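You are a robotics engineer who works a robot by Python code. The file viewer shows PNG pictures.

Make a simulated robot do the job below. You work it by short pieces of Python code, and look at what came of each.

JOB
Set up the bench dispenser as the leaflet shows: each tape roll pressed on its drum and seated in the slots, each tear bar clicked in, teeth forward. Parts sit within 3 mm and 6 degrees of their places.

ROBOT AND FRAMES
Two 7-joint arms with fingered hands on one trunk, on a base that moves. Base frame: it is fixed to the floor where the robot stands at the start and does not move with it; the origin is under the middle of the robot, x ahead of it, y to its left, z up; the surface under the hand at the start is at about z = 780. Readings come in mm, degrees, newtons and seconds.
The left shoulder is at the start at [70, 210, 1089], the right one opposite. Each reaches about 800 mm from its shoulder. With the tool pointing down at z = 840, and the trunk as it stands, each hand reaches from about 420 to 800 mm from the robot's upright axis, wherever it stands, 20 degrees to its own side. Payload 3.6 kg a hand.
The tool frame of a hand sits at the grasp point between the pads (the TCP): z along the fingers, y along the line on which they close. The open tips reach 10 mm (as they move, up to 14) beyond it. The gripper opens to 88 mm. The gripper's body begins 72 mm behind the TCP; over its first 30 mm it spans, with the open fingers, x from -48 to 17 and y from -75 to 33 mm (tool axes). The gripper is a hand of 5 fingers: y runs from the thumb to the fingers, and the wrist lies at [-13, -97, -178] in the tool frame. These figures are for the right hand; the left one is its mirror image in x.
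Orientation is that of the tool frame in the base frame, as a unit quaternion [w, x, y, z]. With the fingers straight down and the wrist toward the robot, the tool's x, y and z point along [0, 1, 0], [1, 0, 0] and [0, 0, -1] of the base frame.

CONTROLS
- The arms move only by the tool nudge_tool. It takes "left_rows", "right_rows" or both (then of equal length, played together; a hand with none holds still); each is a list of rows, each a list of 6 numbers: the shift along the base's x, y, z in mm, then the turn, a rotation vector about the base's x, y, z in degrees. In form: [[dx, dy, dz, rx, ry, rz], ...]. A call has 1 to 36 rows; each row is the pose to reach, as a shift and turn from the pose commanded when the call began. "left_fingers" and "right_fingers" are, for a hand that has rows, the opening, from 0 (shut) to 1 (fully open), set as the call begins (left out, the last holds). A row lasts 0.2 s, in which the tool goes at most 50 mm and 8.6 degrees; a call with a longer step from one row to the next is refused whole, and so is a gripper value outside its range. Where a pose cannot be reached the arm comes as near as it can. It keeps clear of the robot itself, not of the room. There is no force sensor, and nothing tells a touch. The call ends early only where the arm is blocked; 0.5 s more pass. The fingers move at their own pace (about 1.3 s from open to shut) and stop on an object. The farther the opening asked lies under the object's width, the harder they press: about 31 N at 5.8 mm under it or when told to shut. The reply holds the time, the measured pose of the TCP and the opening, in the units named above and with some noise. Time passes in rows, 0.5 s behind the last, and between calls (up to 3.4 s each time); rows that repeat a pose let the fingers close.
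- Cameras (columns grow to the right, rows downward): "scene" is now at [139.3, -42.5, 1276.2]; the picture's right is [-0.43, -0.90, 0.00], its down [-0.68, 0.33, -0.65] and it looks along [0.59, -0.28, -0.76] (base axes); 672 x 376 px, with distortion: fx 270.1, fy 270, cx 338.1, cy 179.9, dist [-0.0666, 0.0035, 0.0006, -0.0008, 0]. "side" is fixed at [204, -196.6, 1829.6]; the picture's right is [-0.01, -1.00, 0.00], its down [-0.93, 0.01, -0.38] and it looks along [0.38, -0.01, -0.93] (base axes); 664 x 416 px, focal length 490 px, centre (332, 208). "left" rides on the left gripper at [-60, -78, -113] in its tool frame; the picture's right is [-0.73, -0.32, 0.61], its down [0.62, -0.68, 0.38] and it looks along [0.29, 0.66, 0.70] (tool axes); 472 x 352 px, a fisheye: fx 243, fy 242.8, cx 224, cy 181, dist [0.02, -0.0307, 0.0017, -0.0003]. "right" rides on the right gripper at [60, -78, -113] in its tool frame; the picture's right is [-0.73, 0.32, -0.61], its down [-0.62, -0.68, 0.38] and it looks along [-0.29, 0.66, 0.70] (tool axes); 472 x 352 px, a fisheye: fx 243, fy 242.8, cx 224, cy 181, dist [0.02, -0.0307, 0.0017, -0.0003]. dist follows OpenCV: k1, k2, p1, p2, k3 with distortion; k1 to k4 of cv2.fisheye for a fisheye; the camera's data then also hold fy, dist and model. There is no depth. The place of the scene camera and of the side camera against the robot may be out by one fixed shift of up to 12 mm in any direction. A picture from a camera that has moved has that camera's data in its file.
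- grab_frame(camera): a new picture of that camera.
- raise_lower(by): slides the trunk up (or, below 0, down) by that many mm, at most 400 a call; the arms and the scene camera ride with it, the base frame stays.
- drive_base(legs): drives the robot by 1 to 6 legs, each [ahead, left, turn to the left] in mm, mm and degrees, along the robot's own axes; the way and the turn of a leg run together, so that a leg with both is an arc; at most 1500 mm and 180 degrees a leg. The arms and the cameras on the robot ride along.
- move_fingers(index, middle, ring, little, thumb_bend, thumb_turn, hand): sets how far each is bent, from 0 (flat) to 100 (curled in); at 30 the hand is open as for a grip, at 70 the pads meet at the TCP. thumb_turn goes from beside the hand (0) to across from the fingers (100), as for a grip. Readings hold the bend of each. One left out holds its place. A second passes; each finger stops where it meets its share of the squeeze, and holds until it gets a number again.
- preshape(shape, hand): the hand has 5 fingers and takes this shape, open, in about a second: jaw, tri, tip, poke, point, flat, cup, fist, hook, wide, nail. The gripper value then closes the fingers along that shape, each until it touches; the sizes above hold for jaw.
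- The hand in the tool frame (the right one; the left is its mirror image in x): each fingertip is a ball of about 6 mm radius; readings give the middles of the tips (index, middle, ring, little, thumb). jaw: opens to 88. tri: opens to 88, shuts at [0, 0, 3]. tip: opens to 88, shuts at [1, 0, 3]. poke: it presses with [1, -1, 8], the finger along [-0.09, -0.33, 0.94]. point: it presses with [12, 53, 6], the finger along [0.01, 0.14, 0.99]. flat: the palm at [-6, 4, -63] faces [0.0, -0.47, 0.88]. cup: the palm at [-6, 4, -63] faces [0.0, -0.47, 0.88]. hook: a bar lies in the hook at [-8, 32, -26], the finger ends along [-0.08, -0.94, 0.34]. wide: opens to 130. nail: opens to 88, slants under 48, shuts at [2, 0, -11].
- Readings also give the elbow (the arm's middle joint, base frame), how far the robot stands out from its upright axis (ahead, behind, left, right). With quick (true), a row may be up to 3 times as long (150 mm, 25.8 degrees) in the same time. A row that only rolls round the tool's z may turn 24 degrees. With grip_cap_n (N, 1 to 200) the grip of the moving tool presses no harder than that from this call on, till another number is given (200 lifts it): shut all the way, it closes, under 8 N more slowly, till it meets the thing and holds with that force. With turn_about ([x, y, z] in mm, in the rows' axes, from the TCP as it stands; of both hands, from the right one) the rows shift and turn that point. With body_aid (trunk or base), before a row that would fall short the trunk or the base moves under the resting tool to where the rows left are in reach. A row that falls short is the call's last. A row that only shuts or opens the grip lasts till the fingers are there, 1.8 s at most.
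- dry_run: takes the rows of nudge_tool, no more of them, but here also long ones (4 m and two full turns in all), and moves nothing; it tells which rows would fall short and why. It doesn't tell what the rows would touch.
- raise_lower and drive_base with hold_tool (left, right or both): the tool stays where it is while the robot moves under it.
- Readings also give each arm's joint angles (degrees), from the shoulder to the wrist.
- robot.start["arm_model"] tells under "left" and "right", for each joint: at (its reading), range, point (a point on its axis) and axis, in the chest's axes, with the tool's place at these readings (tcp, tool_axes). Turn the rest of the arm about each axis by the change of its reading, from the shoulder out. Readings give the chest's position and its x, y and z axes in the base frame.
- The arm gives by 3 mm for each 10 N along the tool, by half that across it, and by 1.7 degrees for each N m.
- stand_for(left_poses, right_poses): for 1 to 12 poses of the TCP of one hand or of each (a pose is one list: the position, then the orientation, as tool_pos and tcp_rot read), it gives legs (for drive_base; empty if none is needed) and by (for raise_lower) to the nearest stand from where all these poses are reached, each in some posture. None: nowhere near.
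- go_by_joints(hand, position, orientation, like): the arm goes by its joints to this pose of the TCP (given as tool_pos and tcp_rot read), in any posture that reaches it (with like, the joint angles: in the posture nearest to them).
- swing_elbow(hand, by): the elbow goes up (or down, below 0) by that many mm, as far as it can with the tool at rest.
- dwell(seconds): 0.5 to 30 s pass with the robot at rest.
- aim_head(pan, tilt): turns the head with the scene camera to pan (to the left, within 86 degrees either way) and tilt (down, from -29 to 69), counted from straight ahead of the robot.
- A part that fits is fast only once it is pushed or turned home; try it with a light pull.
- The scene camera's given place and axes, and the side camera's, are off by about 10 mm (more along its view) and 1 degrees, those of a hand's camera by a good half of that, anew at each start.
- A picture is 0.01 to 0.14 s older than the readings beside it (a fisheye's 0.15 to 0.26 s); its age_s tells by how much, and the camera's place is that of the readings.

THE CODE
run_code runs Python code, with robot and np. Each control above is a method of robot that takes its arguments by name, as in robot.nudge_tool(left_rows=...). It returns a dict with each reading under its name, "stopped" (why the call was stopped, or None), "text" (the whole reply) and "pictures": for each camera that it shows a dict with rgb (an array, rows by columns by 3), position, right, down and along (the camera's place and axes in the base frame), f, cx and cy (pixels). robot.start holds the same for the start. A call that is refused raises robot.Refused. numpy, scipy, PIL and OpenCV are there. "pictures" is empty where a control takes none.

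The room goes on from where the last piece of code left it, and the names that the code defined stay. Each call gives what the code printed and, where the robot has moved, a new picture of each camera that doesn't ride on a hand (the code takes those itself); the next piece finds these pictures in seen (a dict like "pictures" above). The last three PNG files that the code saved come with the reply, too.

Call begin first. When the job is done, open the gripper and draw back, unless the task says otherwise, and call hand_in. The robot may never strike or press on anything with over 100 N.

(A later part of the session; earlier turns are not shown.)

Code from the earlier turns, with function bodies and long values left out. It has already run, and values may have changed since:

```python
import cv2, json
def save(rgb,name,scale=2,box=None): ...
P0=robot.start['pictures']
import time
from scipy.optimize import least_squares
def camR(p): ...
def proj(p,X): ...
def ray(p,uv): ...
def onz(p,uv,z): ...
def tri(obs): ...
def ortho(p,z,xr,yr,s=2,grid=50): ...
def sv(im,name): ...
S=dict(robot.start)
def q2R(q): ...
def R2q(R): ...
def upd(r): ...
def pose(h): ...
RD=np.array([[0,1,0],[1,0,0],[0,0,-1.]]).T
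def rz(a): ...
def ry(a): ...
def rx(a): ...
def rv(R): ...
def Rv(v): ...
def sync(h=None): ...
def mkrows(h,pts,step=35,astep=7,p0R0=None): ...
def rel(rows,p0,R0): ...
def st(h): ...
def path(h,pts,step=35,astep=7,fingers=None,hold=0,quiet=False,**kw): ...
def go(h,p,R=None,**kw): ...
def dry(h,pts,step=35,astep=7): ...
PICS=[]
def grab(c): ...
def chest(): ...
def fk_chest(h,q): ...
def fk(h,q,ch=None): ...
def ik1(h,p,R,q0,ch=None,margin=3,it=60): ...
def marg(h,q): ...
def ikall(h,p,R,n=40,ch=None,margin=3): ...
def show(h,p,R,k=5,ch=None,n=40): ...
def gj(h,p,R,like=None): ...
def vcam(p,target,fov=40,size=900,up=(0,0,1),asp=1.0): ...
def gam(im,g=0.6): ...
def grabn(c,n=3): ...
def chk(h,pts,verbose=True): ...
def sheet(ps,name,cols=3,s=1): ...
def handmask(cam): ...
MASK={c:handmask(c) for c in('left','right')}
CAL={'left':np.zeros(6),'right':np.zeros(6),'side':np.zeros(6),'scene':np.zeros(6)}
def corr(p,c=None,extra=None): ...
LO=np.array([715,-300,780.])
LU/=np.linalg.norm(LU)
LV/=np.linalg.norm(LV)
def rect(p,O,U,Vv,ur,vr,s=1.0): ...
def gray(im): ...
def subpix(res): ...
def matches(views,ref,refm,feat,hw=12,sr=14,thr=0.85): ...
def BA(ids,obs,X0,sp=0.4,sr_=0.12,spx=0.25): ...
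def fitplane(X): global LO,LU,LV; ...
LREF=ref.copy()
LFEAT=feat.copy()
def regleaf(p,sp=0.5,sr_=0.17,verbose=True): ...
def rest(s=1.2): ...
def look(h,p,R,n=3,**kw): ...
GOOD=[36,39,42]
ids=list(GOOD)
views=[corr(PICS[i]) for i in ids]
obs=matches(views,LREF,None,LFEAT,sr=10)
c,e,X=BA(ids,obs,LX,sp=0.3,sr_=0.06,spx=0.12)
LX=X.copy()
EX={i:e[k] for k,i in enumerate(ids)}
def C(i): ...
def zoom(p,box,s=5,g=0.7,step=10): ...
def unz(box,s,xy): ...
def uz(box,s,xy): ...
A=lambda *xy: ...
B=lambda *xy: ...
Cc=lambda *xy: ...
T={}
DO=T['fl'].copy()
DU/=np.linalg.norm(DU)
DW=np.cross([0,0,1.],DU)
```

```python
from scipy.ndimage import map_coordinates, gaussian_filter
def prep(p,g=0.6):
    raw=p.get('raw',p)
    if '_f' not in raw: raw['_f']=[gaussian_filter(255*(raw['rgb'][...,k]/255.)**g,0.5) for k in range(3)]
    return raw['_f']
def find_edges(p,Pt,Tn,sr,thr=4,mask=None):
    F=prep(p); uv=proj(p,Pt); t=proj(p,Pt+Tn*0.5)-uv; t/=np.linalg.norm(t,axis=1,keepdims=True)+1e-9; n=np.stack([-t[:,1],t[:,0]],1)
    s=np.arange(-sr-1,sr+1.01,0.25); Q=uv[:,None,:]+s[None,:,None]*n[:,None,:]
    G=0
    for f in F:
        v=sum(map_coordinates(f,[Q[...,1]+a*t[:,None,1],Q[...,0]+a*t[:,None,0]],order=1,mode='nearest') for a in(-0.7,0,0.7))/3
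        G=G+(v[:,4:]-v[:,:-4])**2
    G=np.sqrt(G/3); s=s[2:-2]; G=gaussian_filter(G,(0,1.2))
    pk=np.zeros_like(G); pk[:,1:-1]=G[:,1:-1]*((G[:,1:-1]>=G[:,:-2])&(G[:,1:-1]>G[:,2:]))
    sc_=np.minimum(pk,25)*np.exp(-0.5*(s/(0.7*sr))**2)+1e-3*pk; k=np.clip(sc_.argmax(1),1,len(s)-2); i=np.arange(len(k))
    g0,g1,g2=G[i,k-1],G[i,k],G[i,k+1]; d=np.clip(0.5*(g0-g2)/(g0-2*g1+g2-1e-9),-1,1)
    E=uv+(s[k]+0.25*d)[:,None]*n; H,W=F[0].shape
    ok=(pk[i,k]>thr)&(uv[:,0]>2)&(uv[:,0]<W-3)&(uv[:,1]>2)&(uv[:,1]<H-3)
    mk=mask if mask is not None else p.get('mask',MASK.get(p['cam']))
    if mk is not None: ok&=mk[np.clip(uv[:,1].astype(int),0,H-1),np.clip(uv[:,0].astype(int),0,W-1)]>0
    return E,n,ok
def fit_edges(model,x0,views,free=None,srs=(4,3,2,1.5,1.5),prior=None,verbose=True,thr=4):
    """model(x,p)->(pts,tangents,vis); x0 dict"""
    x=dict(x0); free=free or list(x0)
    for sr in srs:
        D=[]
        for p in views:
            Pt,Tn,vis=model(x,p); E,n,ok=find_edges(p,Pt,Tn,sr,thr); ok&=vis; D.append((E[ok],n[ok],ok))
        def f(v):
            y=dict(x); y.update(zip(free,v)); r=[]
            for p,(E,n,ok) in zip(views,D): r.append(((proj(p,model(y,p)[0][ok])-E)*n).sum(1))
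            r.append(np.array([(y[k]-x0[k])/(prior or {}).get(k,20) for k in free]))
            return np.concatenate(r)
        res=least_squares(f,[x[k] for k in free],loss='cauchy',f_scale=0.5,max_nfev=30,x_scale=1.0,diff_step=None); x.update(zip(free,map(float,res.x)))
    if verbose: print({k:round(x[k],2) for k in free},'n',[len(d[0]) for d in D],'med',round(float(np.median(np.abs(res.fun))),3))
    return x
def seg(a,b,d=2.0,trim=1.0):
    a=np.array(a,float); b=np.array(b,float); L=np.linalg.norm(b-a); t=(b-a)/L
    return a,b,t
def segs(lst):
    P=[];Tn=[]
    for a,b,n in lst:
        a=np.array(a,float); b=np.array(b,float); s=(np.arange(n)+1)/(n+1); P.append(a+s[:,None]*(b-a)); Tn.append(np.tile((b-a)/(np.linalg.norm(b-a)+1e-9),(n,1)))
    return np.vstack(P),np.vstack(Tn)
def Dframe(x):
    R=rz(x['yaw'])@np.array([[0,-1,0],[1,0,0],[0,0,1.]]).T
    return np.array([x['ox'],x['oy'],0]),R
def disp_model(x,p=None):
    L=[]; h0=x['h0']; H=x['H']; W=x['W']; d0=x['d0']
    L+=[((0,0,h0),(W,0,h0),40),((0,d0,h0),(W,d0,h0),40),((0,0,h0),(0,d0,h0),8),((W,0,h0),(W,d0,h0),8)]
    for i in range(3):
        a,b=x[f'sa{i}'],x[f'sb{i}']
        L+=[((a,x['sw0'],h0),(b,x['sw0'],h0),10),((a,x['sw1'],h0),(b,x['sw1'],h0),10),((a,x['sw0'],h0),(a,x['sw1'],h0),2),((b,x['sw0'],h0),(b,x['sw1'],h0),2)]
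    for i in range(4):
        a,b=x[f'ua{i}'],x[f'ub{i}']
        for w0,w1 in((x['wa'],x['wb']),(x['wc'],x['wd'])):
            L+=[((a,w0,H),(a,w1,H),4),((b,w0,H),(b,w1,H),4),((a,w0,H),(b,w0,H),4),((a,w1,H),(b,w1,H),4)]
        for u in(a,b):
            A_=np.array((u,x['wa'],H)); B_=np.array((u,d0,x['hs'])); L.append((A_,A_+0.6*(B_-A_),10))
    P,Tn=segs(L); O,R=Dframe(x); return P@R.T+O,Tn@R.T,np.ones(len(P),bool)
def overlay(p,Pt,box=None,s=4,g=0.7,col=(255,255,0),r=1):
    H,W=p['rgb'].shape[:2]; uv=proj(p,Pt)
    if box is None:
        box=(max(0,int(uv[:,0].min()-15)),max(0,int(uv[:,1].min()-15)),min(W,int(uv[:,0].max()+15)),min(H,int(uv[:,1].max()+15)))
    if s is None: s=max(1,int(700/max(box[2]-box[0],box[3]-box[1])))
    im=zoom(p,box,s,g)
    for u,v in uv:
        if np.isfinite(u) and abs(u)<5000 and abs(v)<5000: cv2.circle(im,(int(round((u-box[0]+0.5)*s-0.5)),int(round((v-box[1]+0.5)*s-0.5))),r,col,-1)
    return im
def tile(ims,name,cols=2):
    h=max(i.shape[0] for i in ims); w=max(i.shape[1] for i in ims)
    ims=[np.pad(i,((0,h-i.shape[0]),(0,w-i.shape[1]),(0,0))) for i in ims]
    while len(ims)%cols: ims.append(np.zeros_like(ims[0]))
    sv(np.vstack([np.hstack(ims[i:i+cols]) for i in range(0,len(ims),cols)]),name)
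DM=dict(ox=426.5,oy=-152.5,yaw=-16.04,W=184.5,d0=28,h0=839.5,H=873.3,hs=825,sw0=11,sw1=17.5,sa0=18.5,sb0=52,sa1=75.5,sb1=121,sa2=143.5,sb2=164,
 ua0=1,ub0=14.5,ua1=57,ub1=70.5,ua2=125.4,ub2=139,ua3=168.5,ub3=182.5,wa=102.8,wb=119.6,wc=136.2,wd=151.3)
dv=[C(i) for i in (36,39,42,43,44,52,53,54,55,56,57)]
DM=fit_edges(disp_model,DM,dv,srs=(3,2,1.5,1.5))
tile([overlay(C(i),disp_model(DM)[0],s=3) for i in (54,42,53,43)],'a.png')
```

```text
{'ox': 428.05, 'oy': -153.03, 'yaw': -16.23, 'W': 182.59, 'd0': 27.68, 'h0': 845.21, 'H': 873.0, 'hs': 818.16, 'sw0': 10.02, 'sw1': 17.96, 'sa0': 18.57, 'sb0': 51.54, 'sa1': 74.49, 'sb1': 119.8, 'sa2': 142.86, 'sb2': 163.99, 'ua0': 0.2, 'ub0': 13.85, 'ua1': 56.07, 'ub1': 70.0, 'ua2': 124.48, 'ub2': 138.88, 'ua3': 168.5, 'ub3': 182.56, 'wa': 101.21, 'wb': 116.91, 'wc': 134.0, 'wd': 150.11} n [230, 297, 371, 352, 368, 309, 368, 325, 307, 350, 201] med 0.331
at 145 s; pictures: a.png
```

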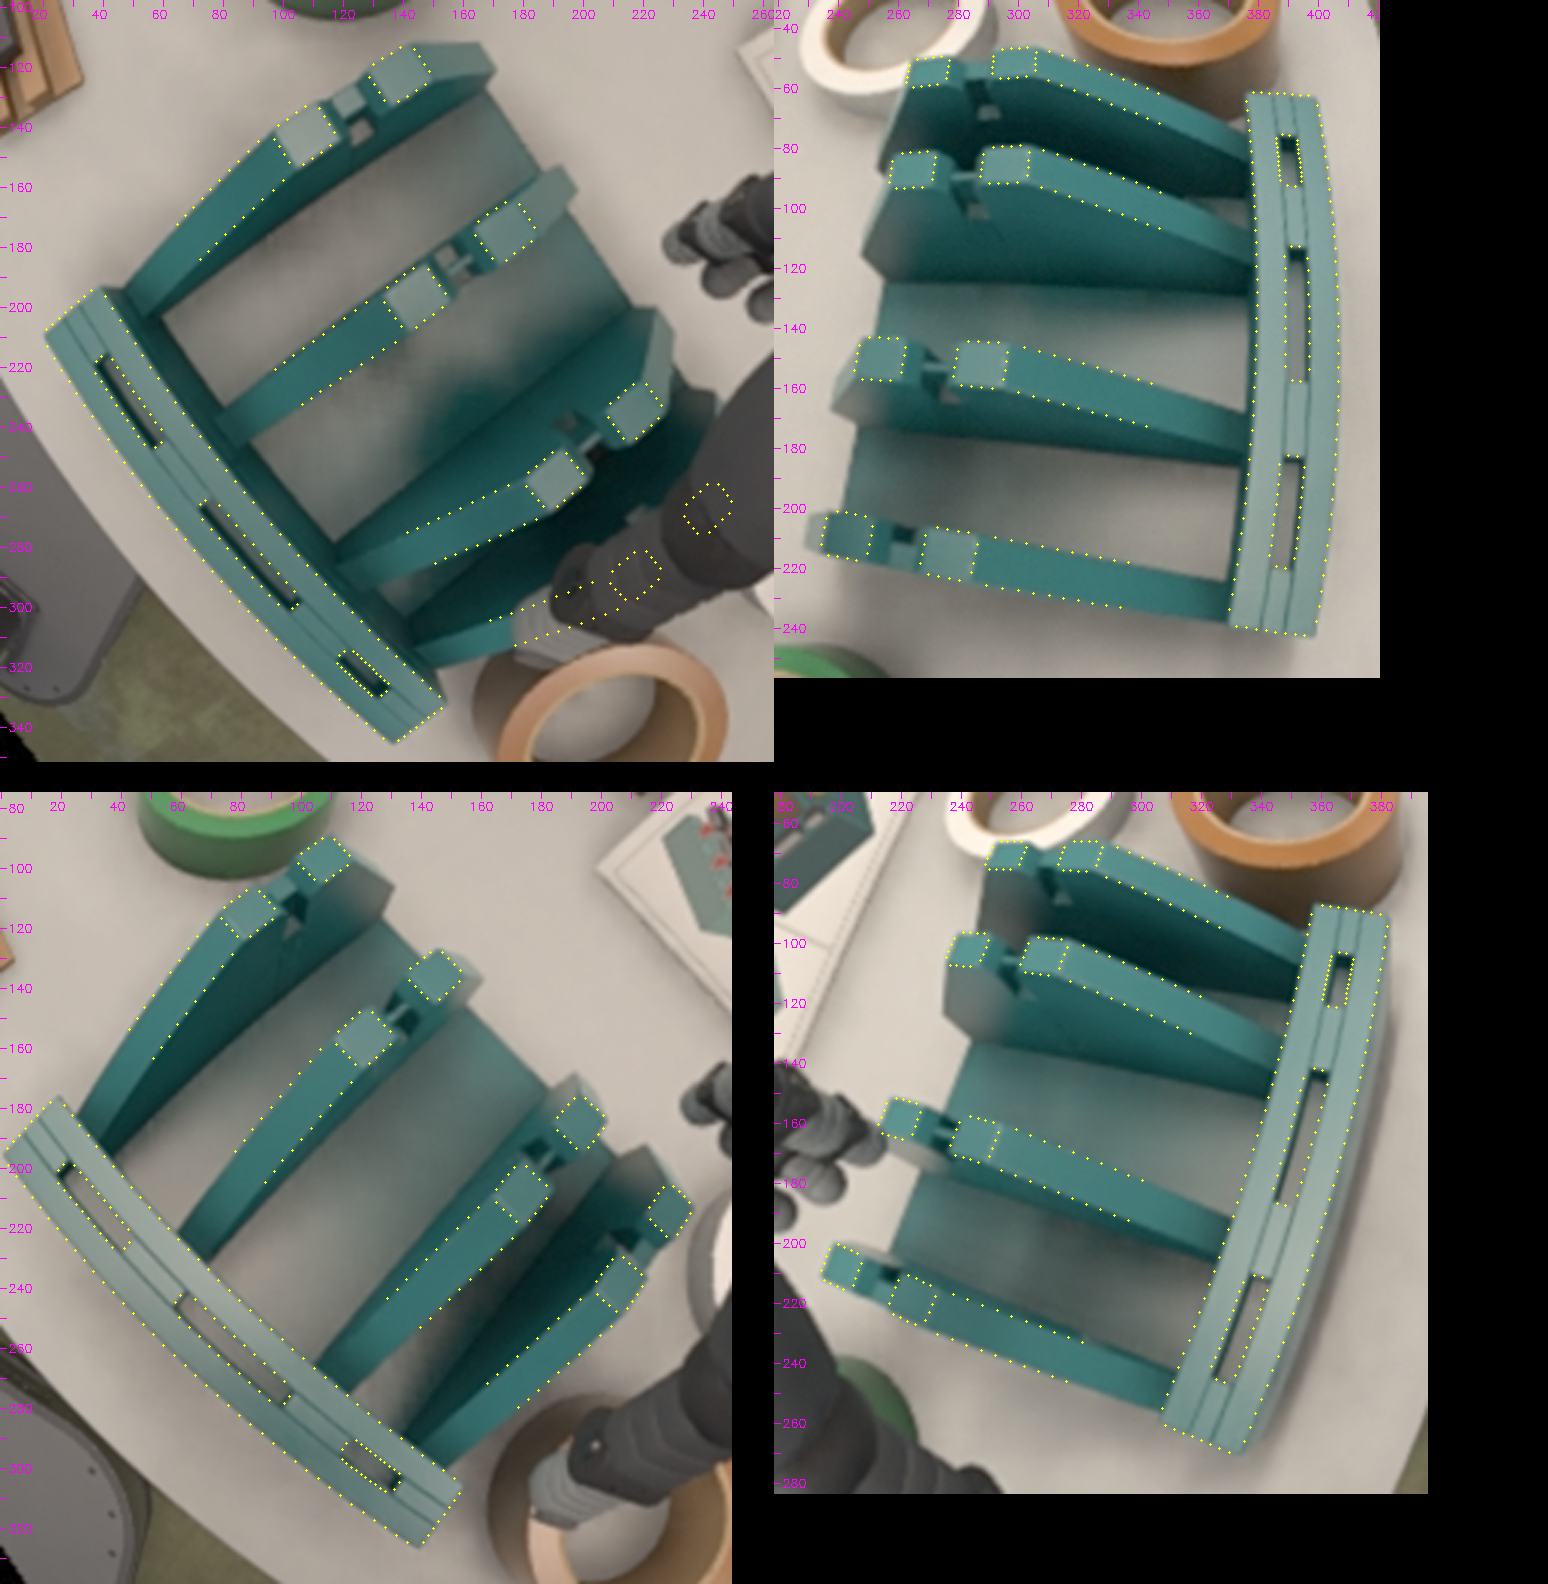

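```python
O,RDs=Dframe(DM); DU,DW=RDs[:,0],RDs[:,1]; ZZ=np.array([0,0,1.]); DO=O
def D2W(u,w,z): return DO+u*DU+w*DW+z*ZZ
def W2D(X): return (np.array(X)-DO)@RDs
def rectg(p,O,U,Vv,ur,vr,s=4,grid=10,g=0.6):
    im=gam(rect(p,O,U,Vv,ur,vr,s)[0],g); ov=im.copy()
    for u in range(int(np.ceil(ur[0]/grid))*grid,int(ur[1]),grid):
        c=int(round((u-ur[0])*s)); cv2.line(ov,(c,0),(c,im.shape[0]),(255,255,0),1)
    for v in range(int(np.ceil(vr[0]/grid))*grid,int(vr[1]),grid):
        r=int(round((vr[1]-v)*s)); cv2.line(ov,(0,r),(im.shape[1],r),(255,255,0),1)
    im=cv2.addWeighted(im,0.8,ov,0.2,0)
    for u in range(int(np.ceil(ur[0]/grid))*grid,int(ur[1]),grid): cv2.putText(im,str(u),(int(round((u-ur[0])*s))+1,10),0,0.35,(255,0,255),1)
    for v in range(int(np.ceil(vr[0]/grid))*grid,int(vr[1]),grid): cv2.putText(im,str(v),(1,int(round((vr[1]-v)*s))-1),0,0.35,(255,0,255),1)
    return im
tile([rectg(C(57),D2W(138.7,0,0),DW,ZZ,(60,200),(770,890),5),rectg(C(57),D2W(182.5,0,0),DW,ZZ,(60,200),(770,890),5),rectg(C(42),D2W(124.5,0,0),DW,ZZ,(60,200),(770,890),5),rectg(C(58),D2W(182.5,0,0),DW,ZZ,(60,200),(770,890),5)],'a.png')
TH=np.linspace(0,2*np.pi,72,endpoint=False)
def basis(a):
    a=a/np.linalg.norm(a); e1=np.cross(a,[0.3,0.9,0.31]); e1/=np.linalg.norm(e1); return e1,np.cross(a,e1)
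def circ(c,a,r,th=TH):
    e1,e2=basis(np.array(a,float)); N=np.cos(th)[:,None]*e1+np.sin(th)[:,None]*e2; Tn=-np.sin(th)[:,None]*e1+np.cos(th)[:,None]*e2
    return np.array(c)+r*N,Tn,N
def ring_edges(c,a,Ro,Ri,w,p,Rc=None,inner_far=True):
    """c: centre of the roll's middle; near face is the one toward the camera"""
    cp=p['position']; s=1 if (cp-c)@a>0 else -1; n=a*s
    P1,T1,N1=circ(c+n*w/2,a,Ro); P2,T2,N2=circ(c+n*w/2,a,Ri); P3,T3,N3=circ(c-n*w/2,a,Ro); P4,T4,N4=circ(c-n*w/2,a,Ri)
    face=np.full(72,(cp-c)@n>w/2+5)
    d3=cp-P3; v3=(d3*N3).sum(1)/np.linalg.norm(d3,axis=1)>0.12
    d1=cp-P1; v1=face|((d1*N1).sum(1)/np.linalg.norm(d1,axis=1)>0.12)
    d=cp-P4; hit=P4+d*(w/np.maximum(d@n,1e-6))[:,None]; v4=(np.linalg.norm(hit-(c+n*w/2),axis=1)<Ri-3)&inner_far
    return np.vstack([P1,P2,P3,P4]),np.vstack([T1,T2,T3,T4]),np.r_[v1,face,v3,v4]
def roll_model(x,p): return ring_edges(np.array([x['x'],x['y'],(x['z0']+x['z1'])/2]),ZZ,x['Ro'],x['Ri'],x['z1']-x['z0'],p)
def ov_model(model,x,views,name,cols=3,size=480,g=0.7):
    ims=[]
    for p in views:
        Pt,_,v=model(x,p); uv=proj(p,Pt[v]); H,W=p['rgb'].shape[:2]
        box=(max(0,int(uv[:,0].min()-12)),max(0,int(uv[:,1].min()-12)),min(W,int(uv[:,0].max()+12)),min(H,int(uv[:,1].max()+12)))
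        s=max(1,int(size/max(box[2]-box[0],box[3]-box[1])))
        ims.append(overlay(p,Pt[v],box,s,g=g))
    tile(ims,name,cols)
tile([rectg(C(62),np.array([0,0,816.]),np.array([0,-1.,0]),np.array([1.,0,0]),(540,700),(390,550),3),rectg(C(57),np.array([0,0,828.]),np.array([0,-1.,0]),np.array([1.,0,0]),(340,500),(330,490),3),rectg(C(33),np.array([0,0,804.]),np.array([0,-1.,0]),np.array([1.,0,0]),(-130,30),(630,790),3),rectg(C(32),np.array([0,0,830.]),np.array([0,-1.,0]),np.array([1.,0,0]),(-30,130),(770,930),3)],'b.png')
```

```text
at 145 s; pictures: a.png, b.png
```

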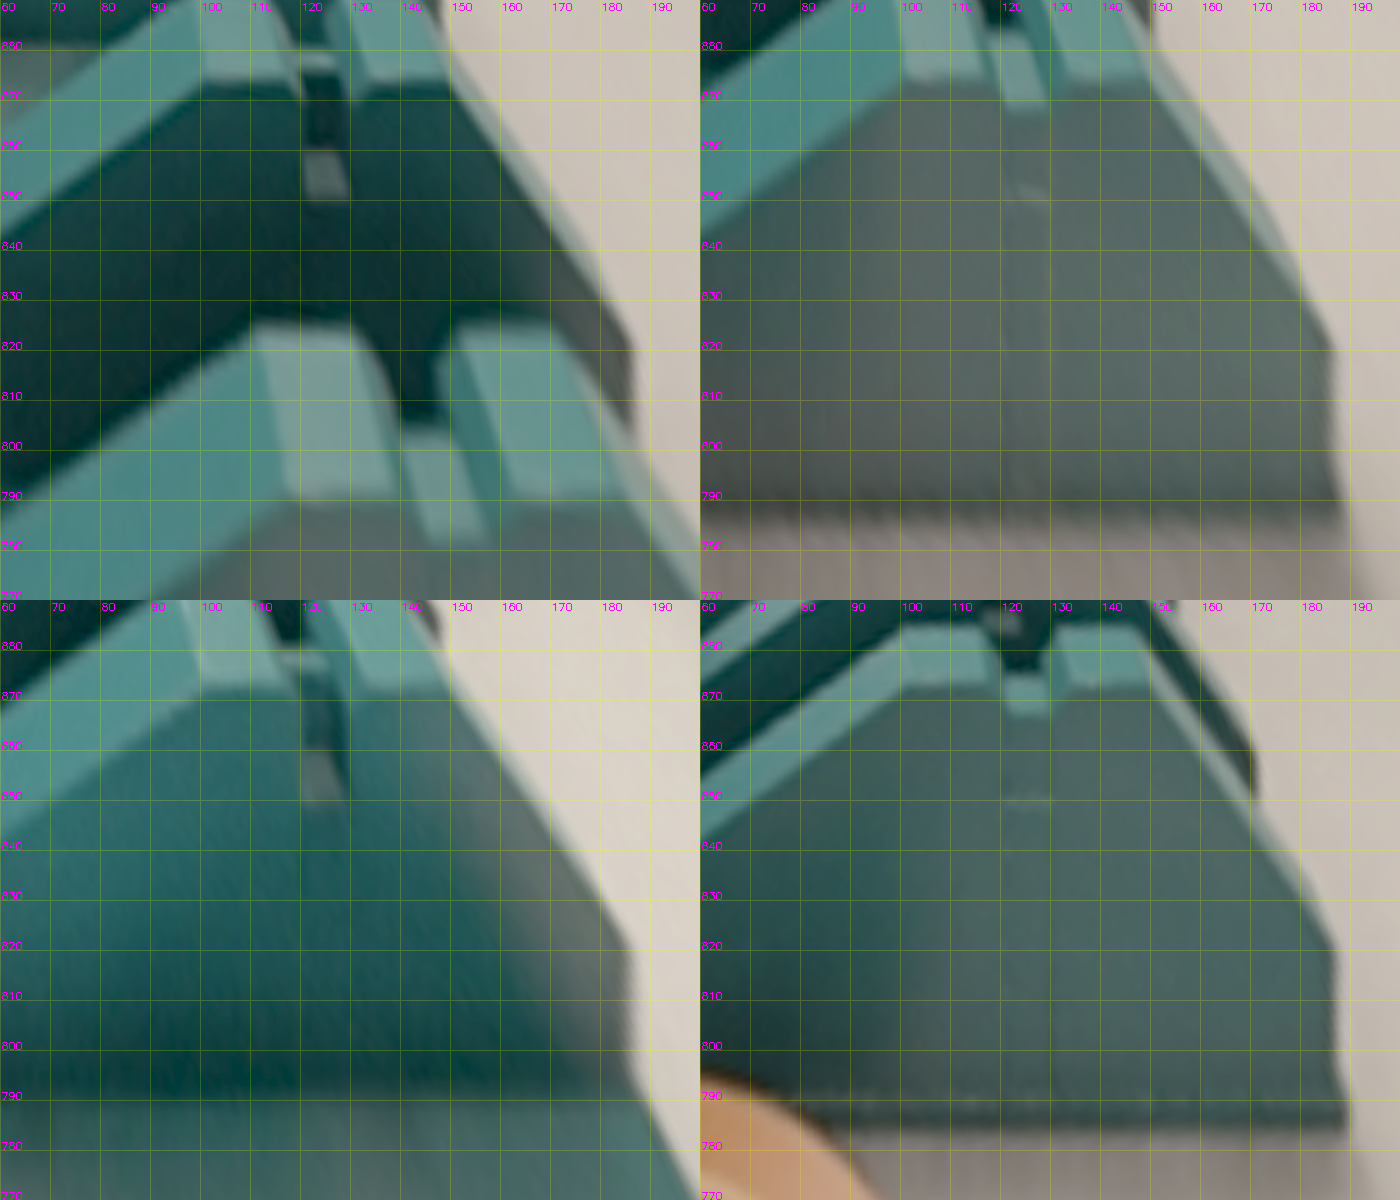

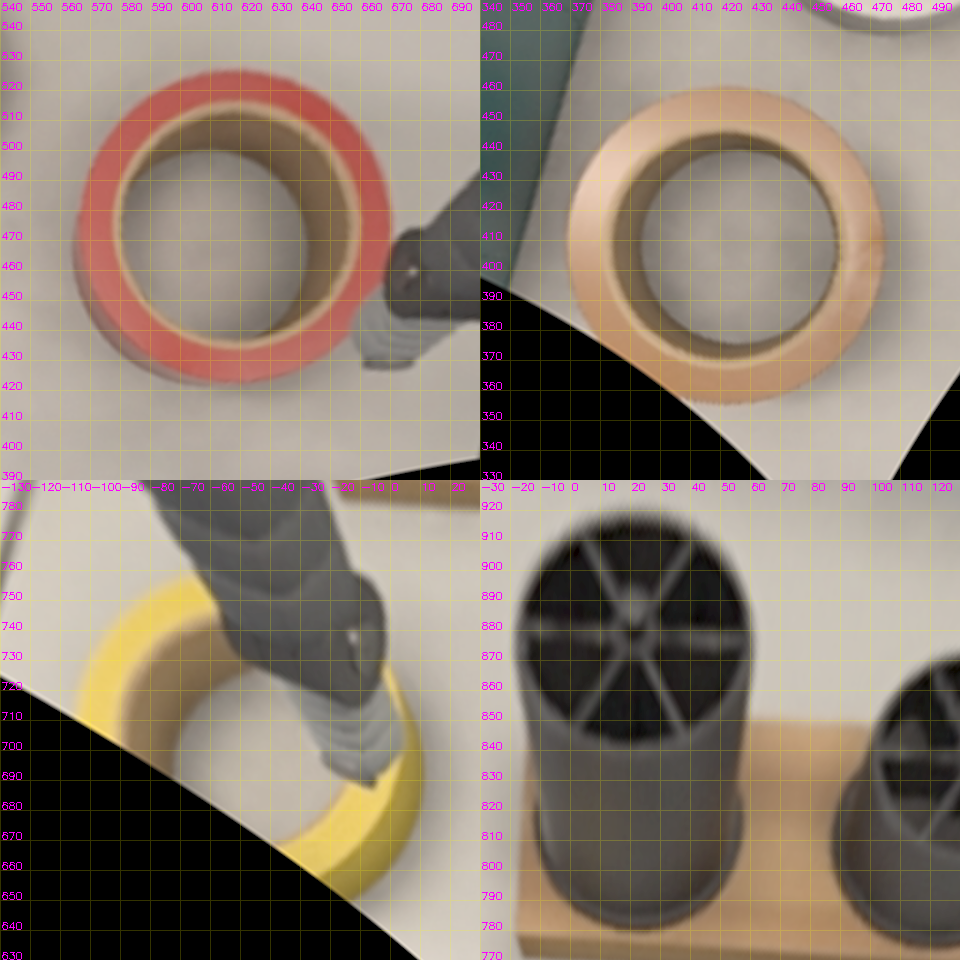

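```python
rv_=[C(i) for i in (62,60,58,59,39,52)]
RED=fit_edges(roll_model,dict(x=473,y=-616,z0=785,z1=821,Ro=51,Ri=38),rv_[:5],srs=(5,3,2,1.5))
bv=[C(i) for i in (57,58,59,39,44)]
BRN=fit_edges(roll_model,dict(x=408,y=-421,z0=785,z1=833,Ro=52,Ri=38),bv,srs=(5,3,2,1.5))
ov_model(roll_model,RED,rv_[:3],'a.png'); ov_model(roll_model,BRN,bv[:3],'b.png')
DV=[]
for p,R in [((700,130,930),rz(-20)@ry(-10)@RD),((740,40,900),rz(-15)@ry(-20)@RD),((700,-40,900),rz(-15)@ry(-20)@RD),((680,-130,920),rz(5)@ry(-20)@RD),((740,20,920),rz(-50)@ry(-15)@RD),((760,100,910),rz(-40)@ry(-10)@RD)]:
    DV.append(look('left',p,R))
sheet(DV,'c.png')
```

```text
{'x': 474.95, 'y': -618.6, 'z0': 781.26, 'z1': 815.1, 'Ro': 52.05, 'Ri': 38.23} n [179, 134, 97, 57, 191] med 0.187
{'x': 407.99, 'y': -421.54, 'z0': 780.69, 'z1': 826.36, 'Ro': 53.22, 'Ri': 38.16} n [185, 96, 192, 181, 168] med 0.2
left pos [699.6 131.  931.7] err [-0.4  1.   1.7] rerr [ 0.24  0.15 -0.18] gap 87.5 J [ 84.  33. -83.  74.  64. -49.  28.] t 148.2
left pos [739.6  41.8 899.8] err [-0.4  1.8 -0.2] rerr [-0.07 -0.11 -0.1 ] gap 87.5 J [ 78.  18. -84.  63.  40. -41.  48.] t 150.9
left pos [700.  -38.4 898.9] err [ 0.   1.6 -1.1] rerr [-0.09 -0.12 -0.04] gap 87.5 J [ 78.  11. -84.  69.  31. -50.  60.] t 153.7
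left pos [ 680.  -128.8  918.7] err [ 0.   1.2 -1.3] rerr [ 0.18 -0.13  0.05] gap 87.5 J [ 80. -13. -84.  48.  22. -70.  77.] t 156.5
left pos [740.1  21.6 920. ] err [0.1 1.6 0. ] rerr [-0.14 -0.1   0.01] gap 87.5 J [ 80.   7. -66.  31.  96. -48. -40.] t 160.3
left pos [760.5 103.2 908.6] err [ 0.5  3.2 -1.4] rerr [-0.16  0.05  0.24] gap 87.5 J [ 83.   6. -65.  18.  93. -51. -40.] t 163.1
at 163 s; pictures: scene, side, a.png, b.png, c.png
```

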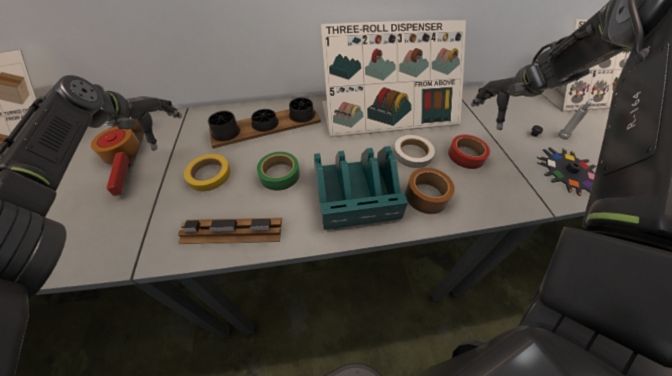

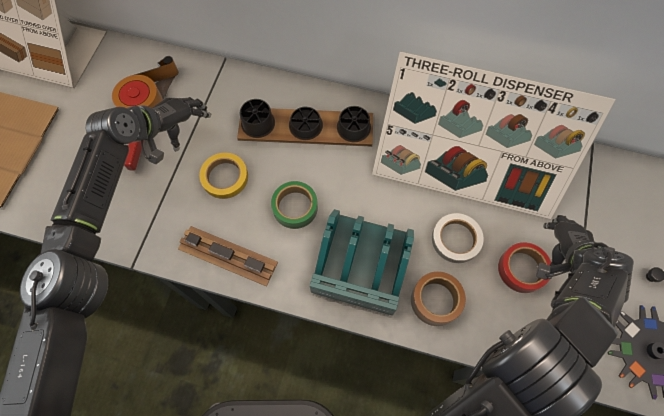

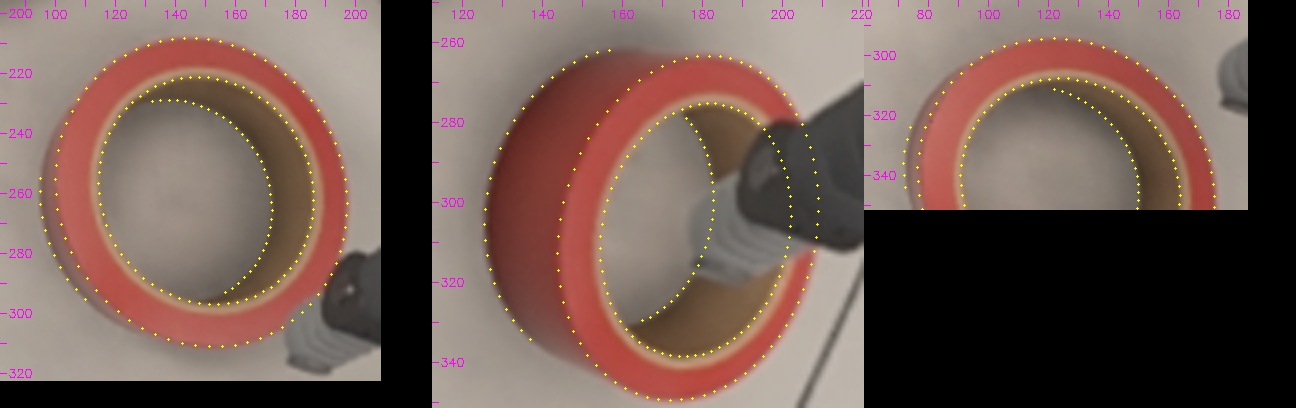

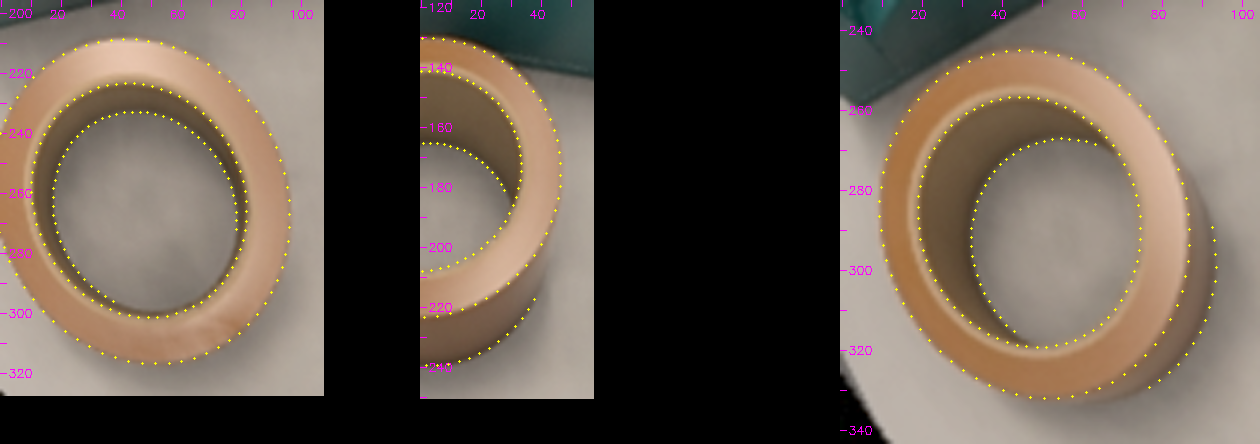

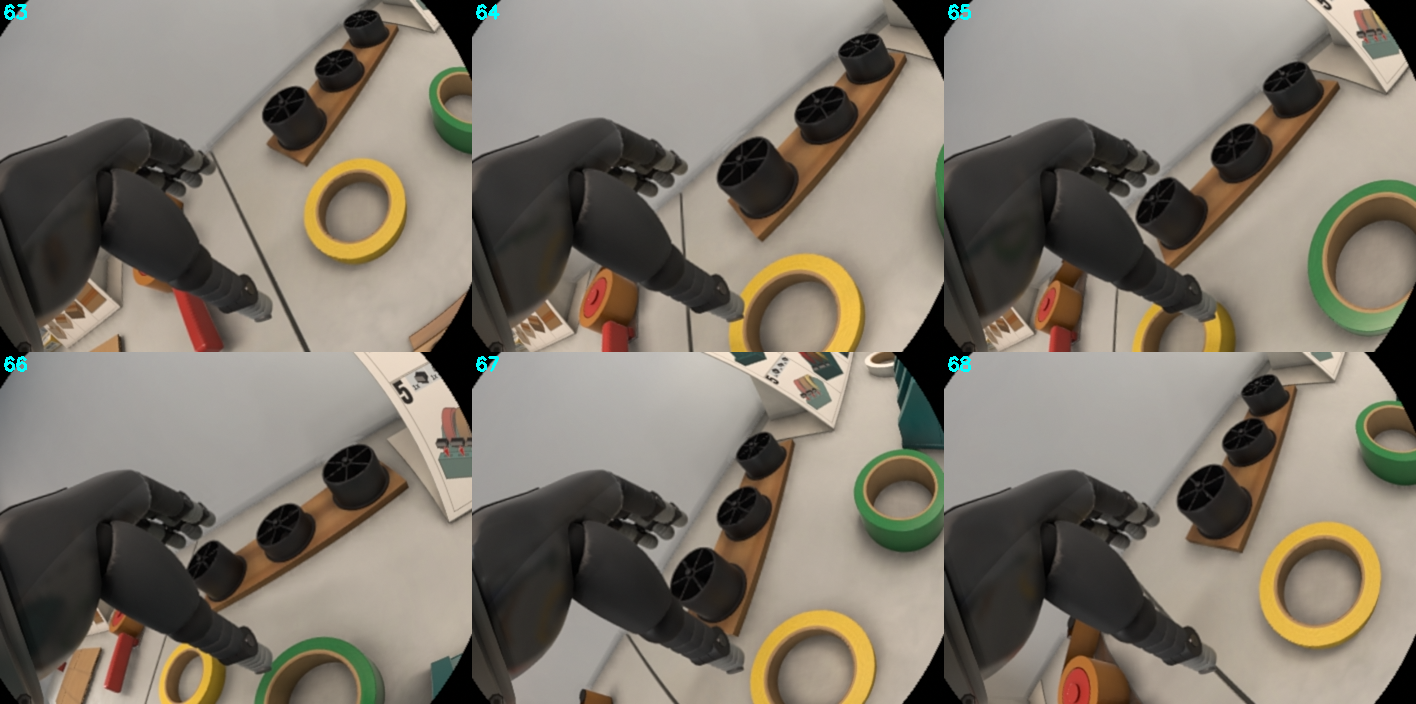

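```python
YEL=fit_edges(roll_model,dict(x=705,y=47,z0=780,z1=804,Ro=55,Ri=38),[C(i) for i in (63,64,67,68,66)],srs=(6,4,2,1.5))
def drum_model(x,p):
    cp=p['position']; c=np.array([x['x'],x['y'],0])
    P1,T1,N1=circ(c+ZZ*x['z1'],ZZ,x['R']); P2,T2,N2=circ(c+ZZ*x['z0'],ZZ,x['Rf'])
    d=cp-P2; v2=(d*N2).sum(1)/np.linalg.norm(d,axis=1)>0.05
    h=cp-c; h[2]=0; L=np.linalg.norm(h); a0=np.arctan2(h[1],h[0]); da=np.arccos(x['R']/L)
    Ls=[]
    for s in(-1,1):
        q=c+x['R']*np.array([np.cos(a0+s*da),np.sin(a0+s*da),0]); Ls.append((q+ZZ*(x['z0']+8),q+ZZ*(x['z1']-3),6))
    P3,T3=segs(Ls)
    return np.vstack([P1,P2,P3]),np.vstack([T1,T2,T3]),np.r_[np.ones(72,bool),v2,np.ones(len(P3),bool)]
dv=[C(i) for i in (63,64,65,66,67,68,49,47,46)]
DR={}
DR['brown']=fit_edges(drum_model,dict(x=846,y=-22,z0=790,z1=841,R=38,Rf=41),dv[:6],srs=(6,4,2,1.5),thr=3)
DR['yellow']=fit_edges(drum_model,dict(x=838,y=-140,z0=790,z1=817,R=38,Rf=41),dv[:7],srs=(6,4,2,1.5),thr=3)
DR['red']=fit_edges(drum_model,dict(x=830,y=-258,z0=790,z1=829,R=38,Rf=41),dv+[C(54),C(53)],srs=(6,4,2,1.5),thr=3)
ims=[]
for k,i in(('brown',64),('yellow',64),('red',66),('brown',68),('yellow',67),('red',46)):
    p=C(i); Pt,_,v=drum_model(DR[k],p); ims.append(overlay(p,Pt[v],None,5,g=0.45))
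tile(ims,'a.png',3)
```

```text
{'x': 707.7, 'y': 52.09, 'z0': 780.12, 'z1': 802.23, 'Ro': 55.15, 'Ri': 38.28} n [184, 122, 125, 144, 114] med 0.34
{'x': 851.17, 'y': -21.54, 'z0': 791.47, 'z1': 843.72, 'R': 33.82, 'Rf': 41.94} n [106, 102, 71, 57, 69, 103] med 0.366
{'x': 843.57, 'y': -139.94, 'z0': 791.37, 'z1': 817.68, 'R': 36.5, 'Rf': 41.38} n [101, 105, 111, 104, 95, 101, 41] med 0.293
{'x': 835.47, 'y': -257.28, 'z0': 792.53, 'z1': 832.51, 'R': 33.12, 'Rf': 41.59} n [110, 104, 106, 105, 107, 104, 94, 103, 102, 107, 107] med 0.204
at 163 s; pictures: a.png
```

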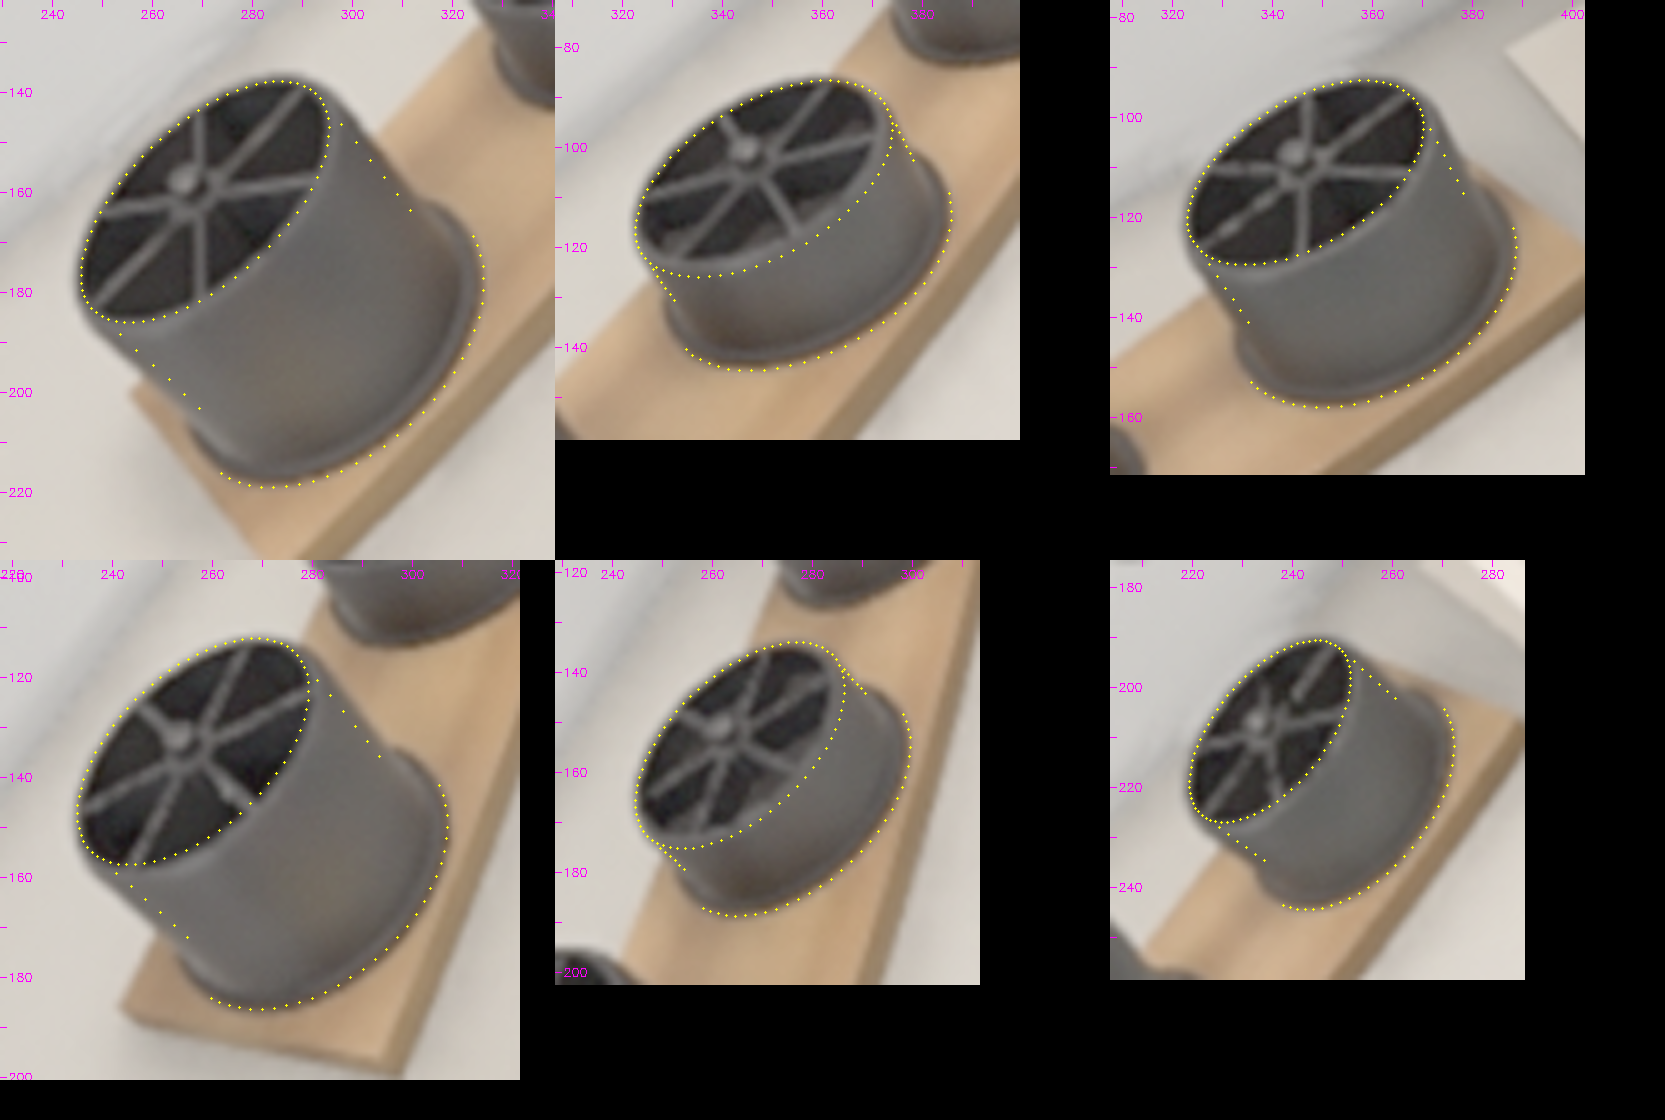

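```python
go('left',(560,200,1000),rz(-20)@RD)
o=ikall('right',(440,-330,1100),rz(35)@ry(-20)@RD); print(o[:3])
gj('right',(440,-330,1100),rz(35)@ry(-20)@RD,like=[-20,100,30,110,100,-60,0])
r=upd(robot.preshape(shape='wide',hand='right')); rest()
print(S['right_bend'],S['right_fingertips'],S['right_finger_gap'])
def toolview(p,h,x=0,s=4):
    P,R=pose(h); return rectg(p,P+R[:,0]*x,R[:,1],-R[:,2],(-120,100),(-30,150),s,g=0.5)
upd(robot.aim_head(pan=-40,tilt=25)); rest()
a=grabn('scene'); b=grabn('right'); i1=toolview(a,'right')
upd(robot.nudge_tool(right_rows=[[0]*6]*4,right_fingers=0.8)); rest()
print(S['right_bend'],S['right_fingertips'],S['right_finger_gap'])
a2=grabn('scene'); b2=grabn('right'); tile([i1,toolview(a2,'right')],'a.png'); sheet([b,b2],'b.png',2,1.5)
```

```text
["left joints allow a turn about the tool's z of: [80.0, -100.0]"]
left pos [560.1 201.6 999.3] err [ 0.1  1.6 -0.7] rerr [ 0.07 -0.09 -0.04] gap 87.5 J [ 93.  56. -81. 106.  76. -69.  32.] t 165.6
[array([ 37.54, 105.56, -21.39, 118.12, 125.17, -43.68, -19.  ]), array([ 57.4 ,  97.97, -35.33, 118.12, 116.1 , -51.35, -12.84]), array([ 63.55,  96.95, -40.6 , 118.13, 114.92, -52.55, -12.13])]
right pos [ 440.2 -331.5 1100.8] err [ 0.2 -1.5  0.8] rerr [-0.15 -0.1  -0.35] gap 87.8 J [ -8.  81.  39. 120. 104. -65.  -7.] t 167.8
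[13.0, 15.0, 12.0, 0.0, 0.0, 100.0] [[4.9, 69.5, -12.1], [-8.9, 70.8, -10.9], [-23.0, 71.2, -14.2], [-38.1, 65.2, -32.4], [0.6, -70.7, -12.5]] 129.6
[25.0, 25.0, 24.0, 18.0, 1.0, 98.0] [[4.7, 56.9, -2.3], [-8.5, 58.8, -0.7], [-23.5, 58.7, -4.2], [-35.9, 55.3, -22.4], [-0.3, -57.5, -4.0]] 102.1
at 175 s; pictures: scene, side, a.png, b.png
```

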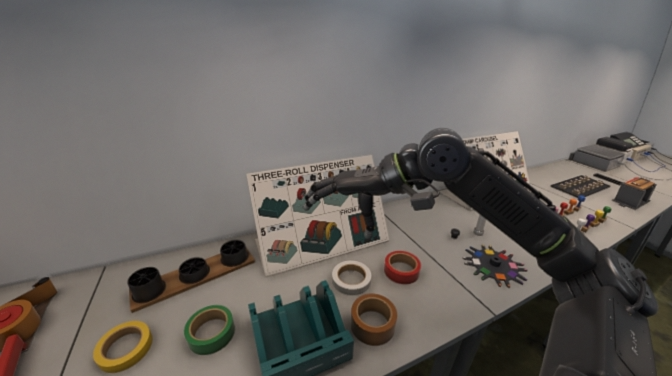

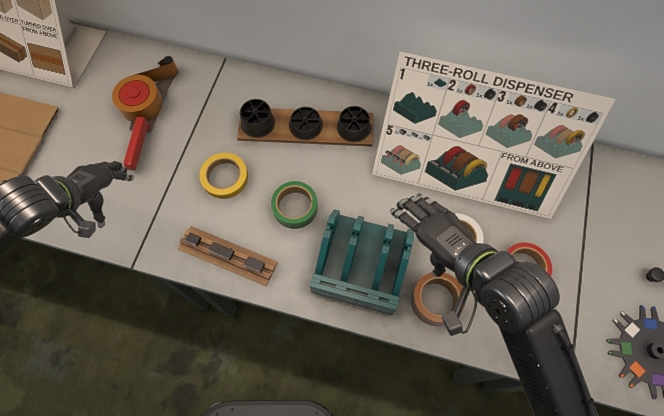

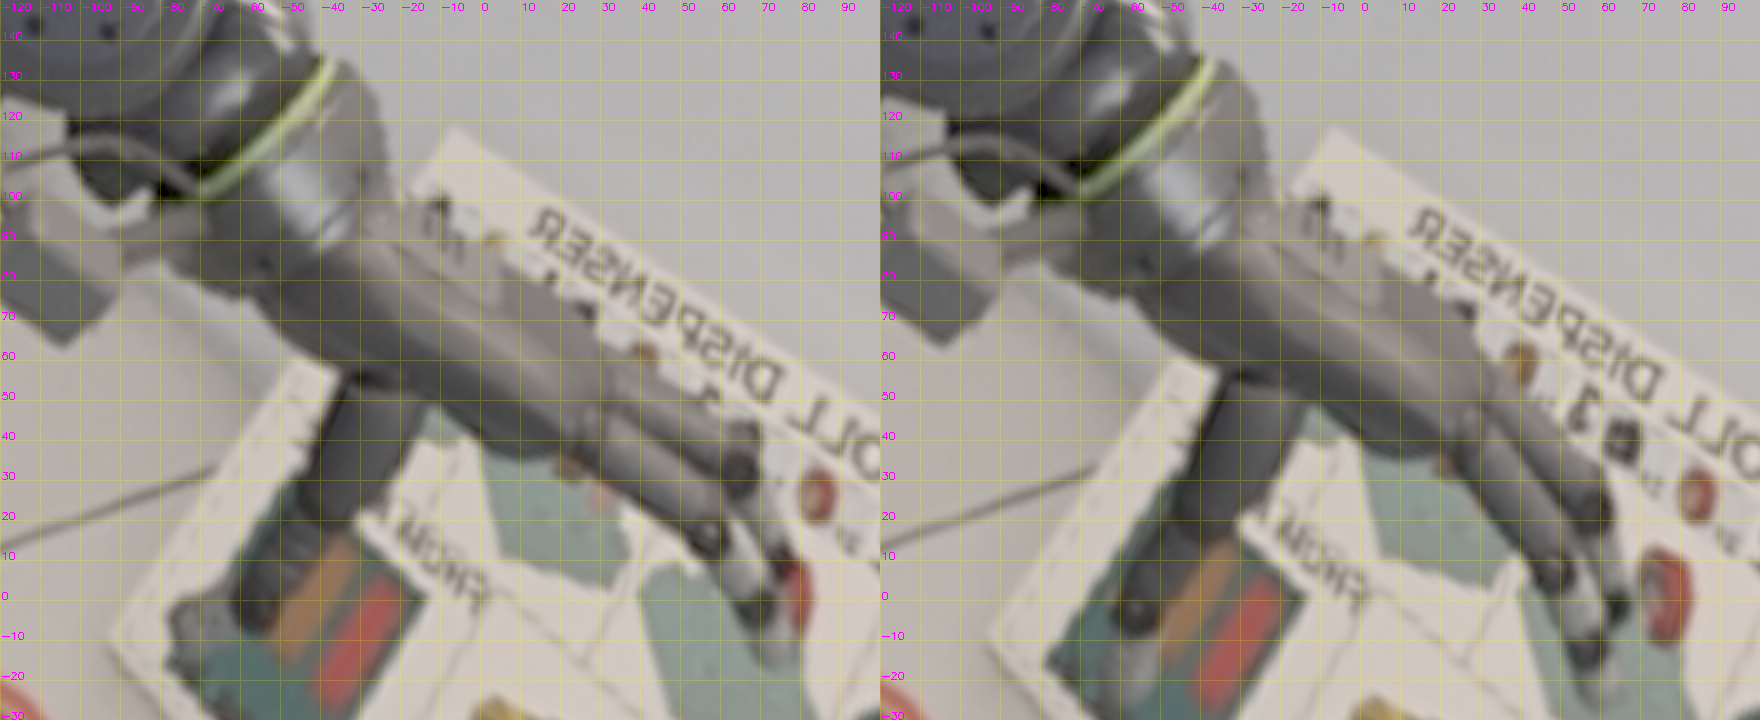

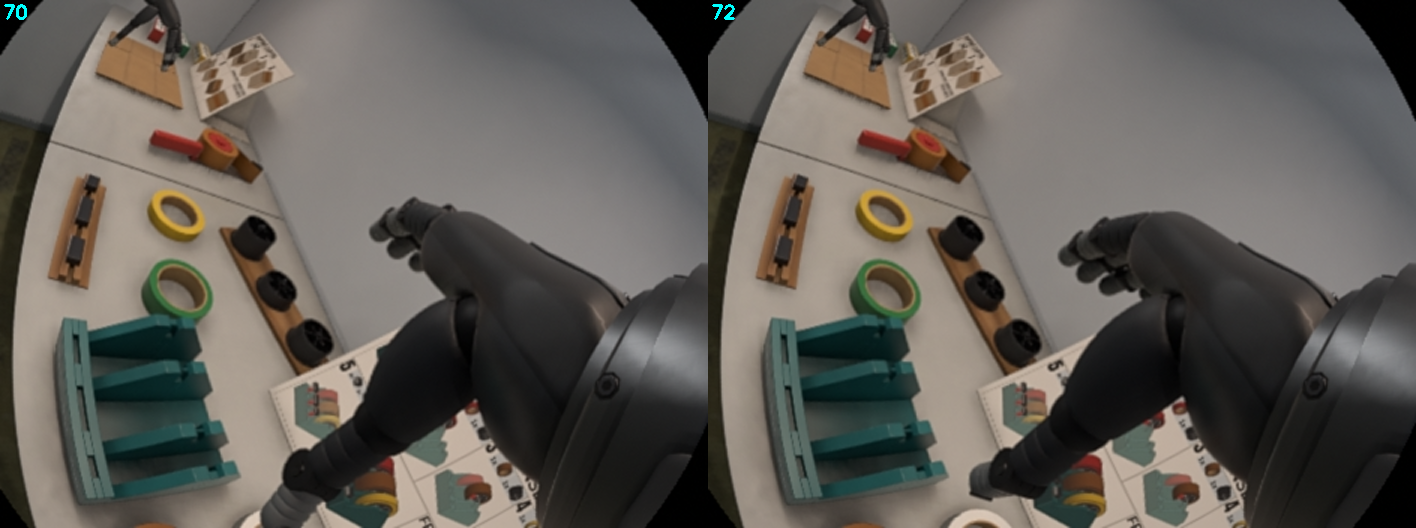

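```python
sd=P0['side']
print('wall',onz(sd,(225,58),780),onz(sd,(590,143),780),'front edge',onz(sd,(135,268),780),onz(sd,(570,398),780))
print('tape gun',onz(sd,(137,93),830),onz(sd,(130,165),800),onz(sd,(172,65),820))
def mkch(bx,by,hd,dz=0):
    R=rz(hd); return (np.array([bx,by,1089+dz])+R@np.array([1.5,1.2,0]),R)
YD=DM['yaw']
def Rpick(yaw,th): return rz(yaw)@rx(-th)@RD   # hand leans to the left
print(Rpick(0,45)[:,2])
def Rins(th,pitch=0): return rz(YD)@ry(pitch)@rx(90-th)@RD
print(Rins(45)[:,2])
def bestm(h,p,R,ch,seeds):
    best=(-1,None)
    for q0 in seeds:
        q,e=ik1(h,p,R,q0,ch,margin=2,it=40)
        if e<0.5:
            for k in range(4):
                m=marg(h,q).min(); q2,e2=ik1(h,p,R,q,ch,margin=m+6,it=25)
                if e2<0.5: q=q2
                else: break
            m=marg(h,q).min()
            if m>best[0]: best=(m,q)
    return best
SEED=[[-20,110,10,90,100,-40,20],[-30,130,20,70,120,-20,60],[-30,90,30,100,80,-50,-30]]
keys=[('red',(475,-618,808),rz(-20)@RD),('brn',(408,-421,820),rz(-16)@RD),('yel',(707,52,797),rz(15)@RD),
('dR',(835,-257,830),rz(-10)@RD),('dB',(851,-21,840),rz(10)@RD),('tR',(835,-257,820),Rpick(-5,45)),('tB',(851,-21,830),Rpick(10,45)),('tY',(843,-140,810),Rpick(5,45)),
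('iR',D2W(40,125,854),Rins(45)),('iY',D2W(158,125,854),Rins(45))]
t=time.time()
for b in [(0,0,0,0),(150,0,0,0),(150,80,0,0),(200,150,0,0),(150,100,-16,0),(200,200,-16,0),(150,80,0,100),(200,150,0,100),(150,80,0,-80)]:
    ch=mkch(*b); print(b,{k:round(bestm('right',p,R,ch,SEED)[0]) for k,p,R in keys})
print(time.time()-t)
```

```text
wall [1061.11   73.8   780.  ] [ 792.03 -835.89  780.  ] front edge [493.09 233.44 780.  ] [ 213.   -672.52  780.  ]
tape gun [918.21 268.06 830.  ] [737.41 271.12 800.  ] [1008.56  195.78  820.  ]
[ 0.   -0.71 -0.71]
[ 0.2   0.68 -0.71]
(0, 0, 0, 0) {'red': 46, 'brn': 19, 'yel': -1, 'dR': -1, 'dB': -1, 'tR': -1, 'tB': -1, 'tY': -1, 'iR': 14, 'iY': 37}
(150, 0, 0, 0) {'red': 34, 'brn': -1, 'yel': -1, 'dR': -1, 'dB': -1, 'tR': -1, 'tB': -1, 'tY': -1, 'iR': 2, 'iY': 14}
(150, 80, 0, 0) {'red': 41, 'brn': 14, 'yel': -1, 'dR': -1, 'dB': -1, 'tR': -1, 'tB': -1, 'tY': -1, 'iR': 13, 'iY': 26}
(200, 150, 0, 0) {'red': 27, 'brn': 15, 'yel': -1, 'dR': 3, 'dB': -1, 'tR': -1, 'tB': -1, 'tY': -1, 'iR': 19, 'iY': 22}
(150, 100, -16, 0) {'red': 8, 'brn': 21, 'yel': -1, 'dR': -1, 'dB': -1, 'tR': -1, 'tB': -1, 'tY': -1, 'iR': 19, 'iY': 38}
(200, 200, -16, 0) {'red': -1, 'brn': 36, 'yel': -1, 'dR': -1, 'dB': -1, 'tR': -1, 'tB': -1, 'tY': -1, 'iR': 33, 'iY': 30}
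(150, 80, 0, 100) {'red': 35, 'brn': 24, 'yel': -1, 'dR': -1, 'dB': -1, 'tR': -1, 'tB': -1, 'tY': -1, 'iR': 24, 'iY': 25}
(200, 150, 0, 100) {'red': 30, 'brn': 33, 'yel': -1, 'dR': -1, 'dB': -1, 'tR': -1, 'tB': -1, 'tY': -1, 'iR': 30, 'iY': 17}
(150, 80, 0, -80) {'red': 35, 'brn': 8, 'yel': -1, 'dR': 2, 'dB': -1, 'tR': -1, 'tB': -1, 'tY': -1, 'iR': 8, 'iY': 22}
3.8106069564819336
at 175 s; pictures: none, as the robot has not moved
```

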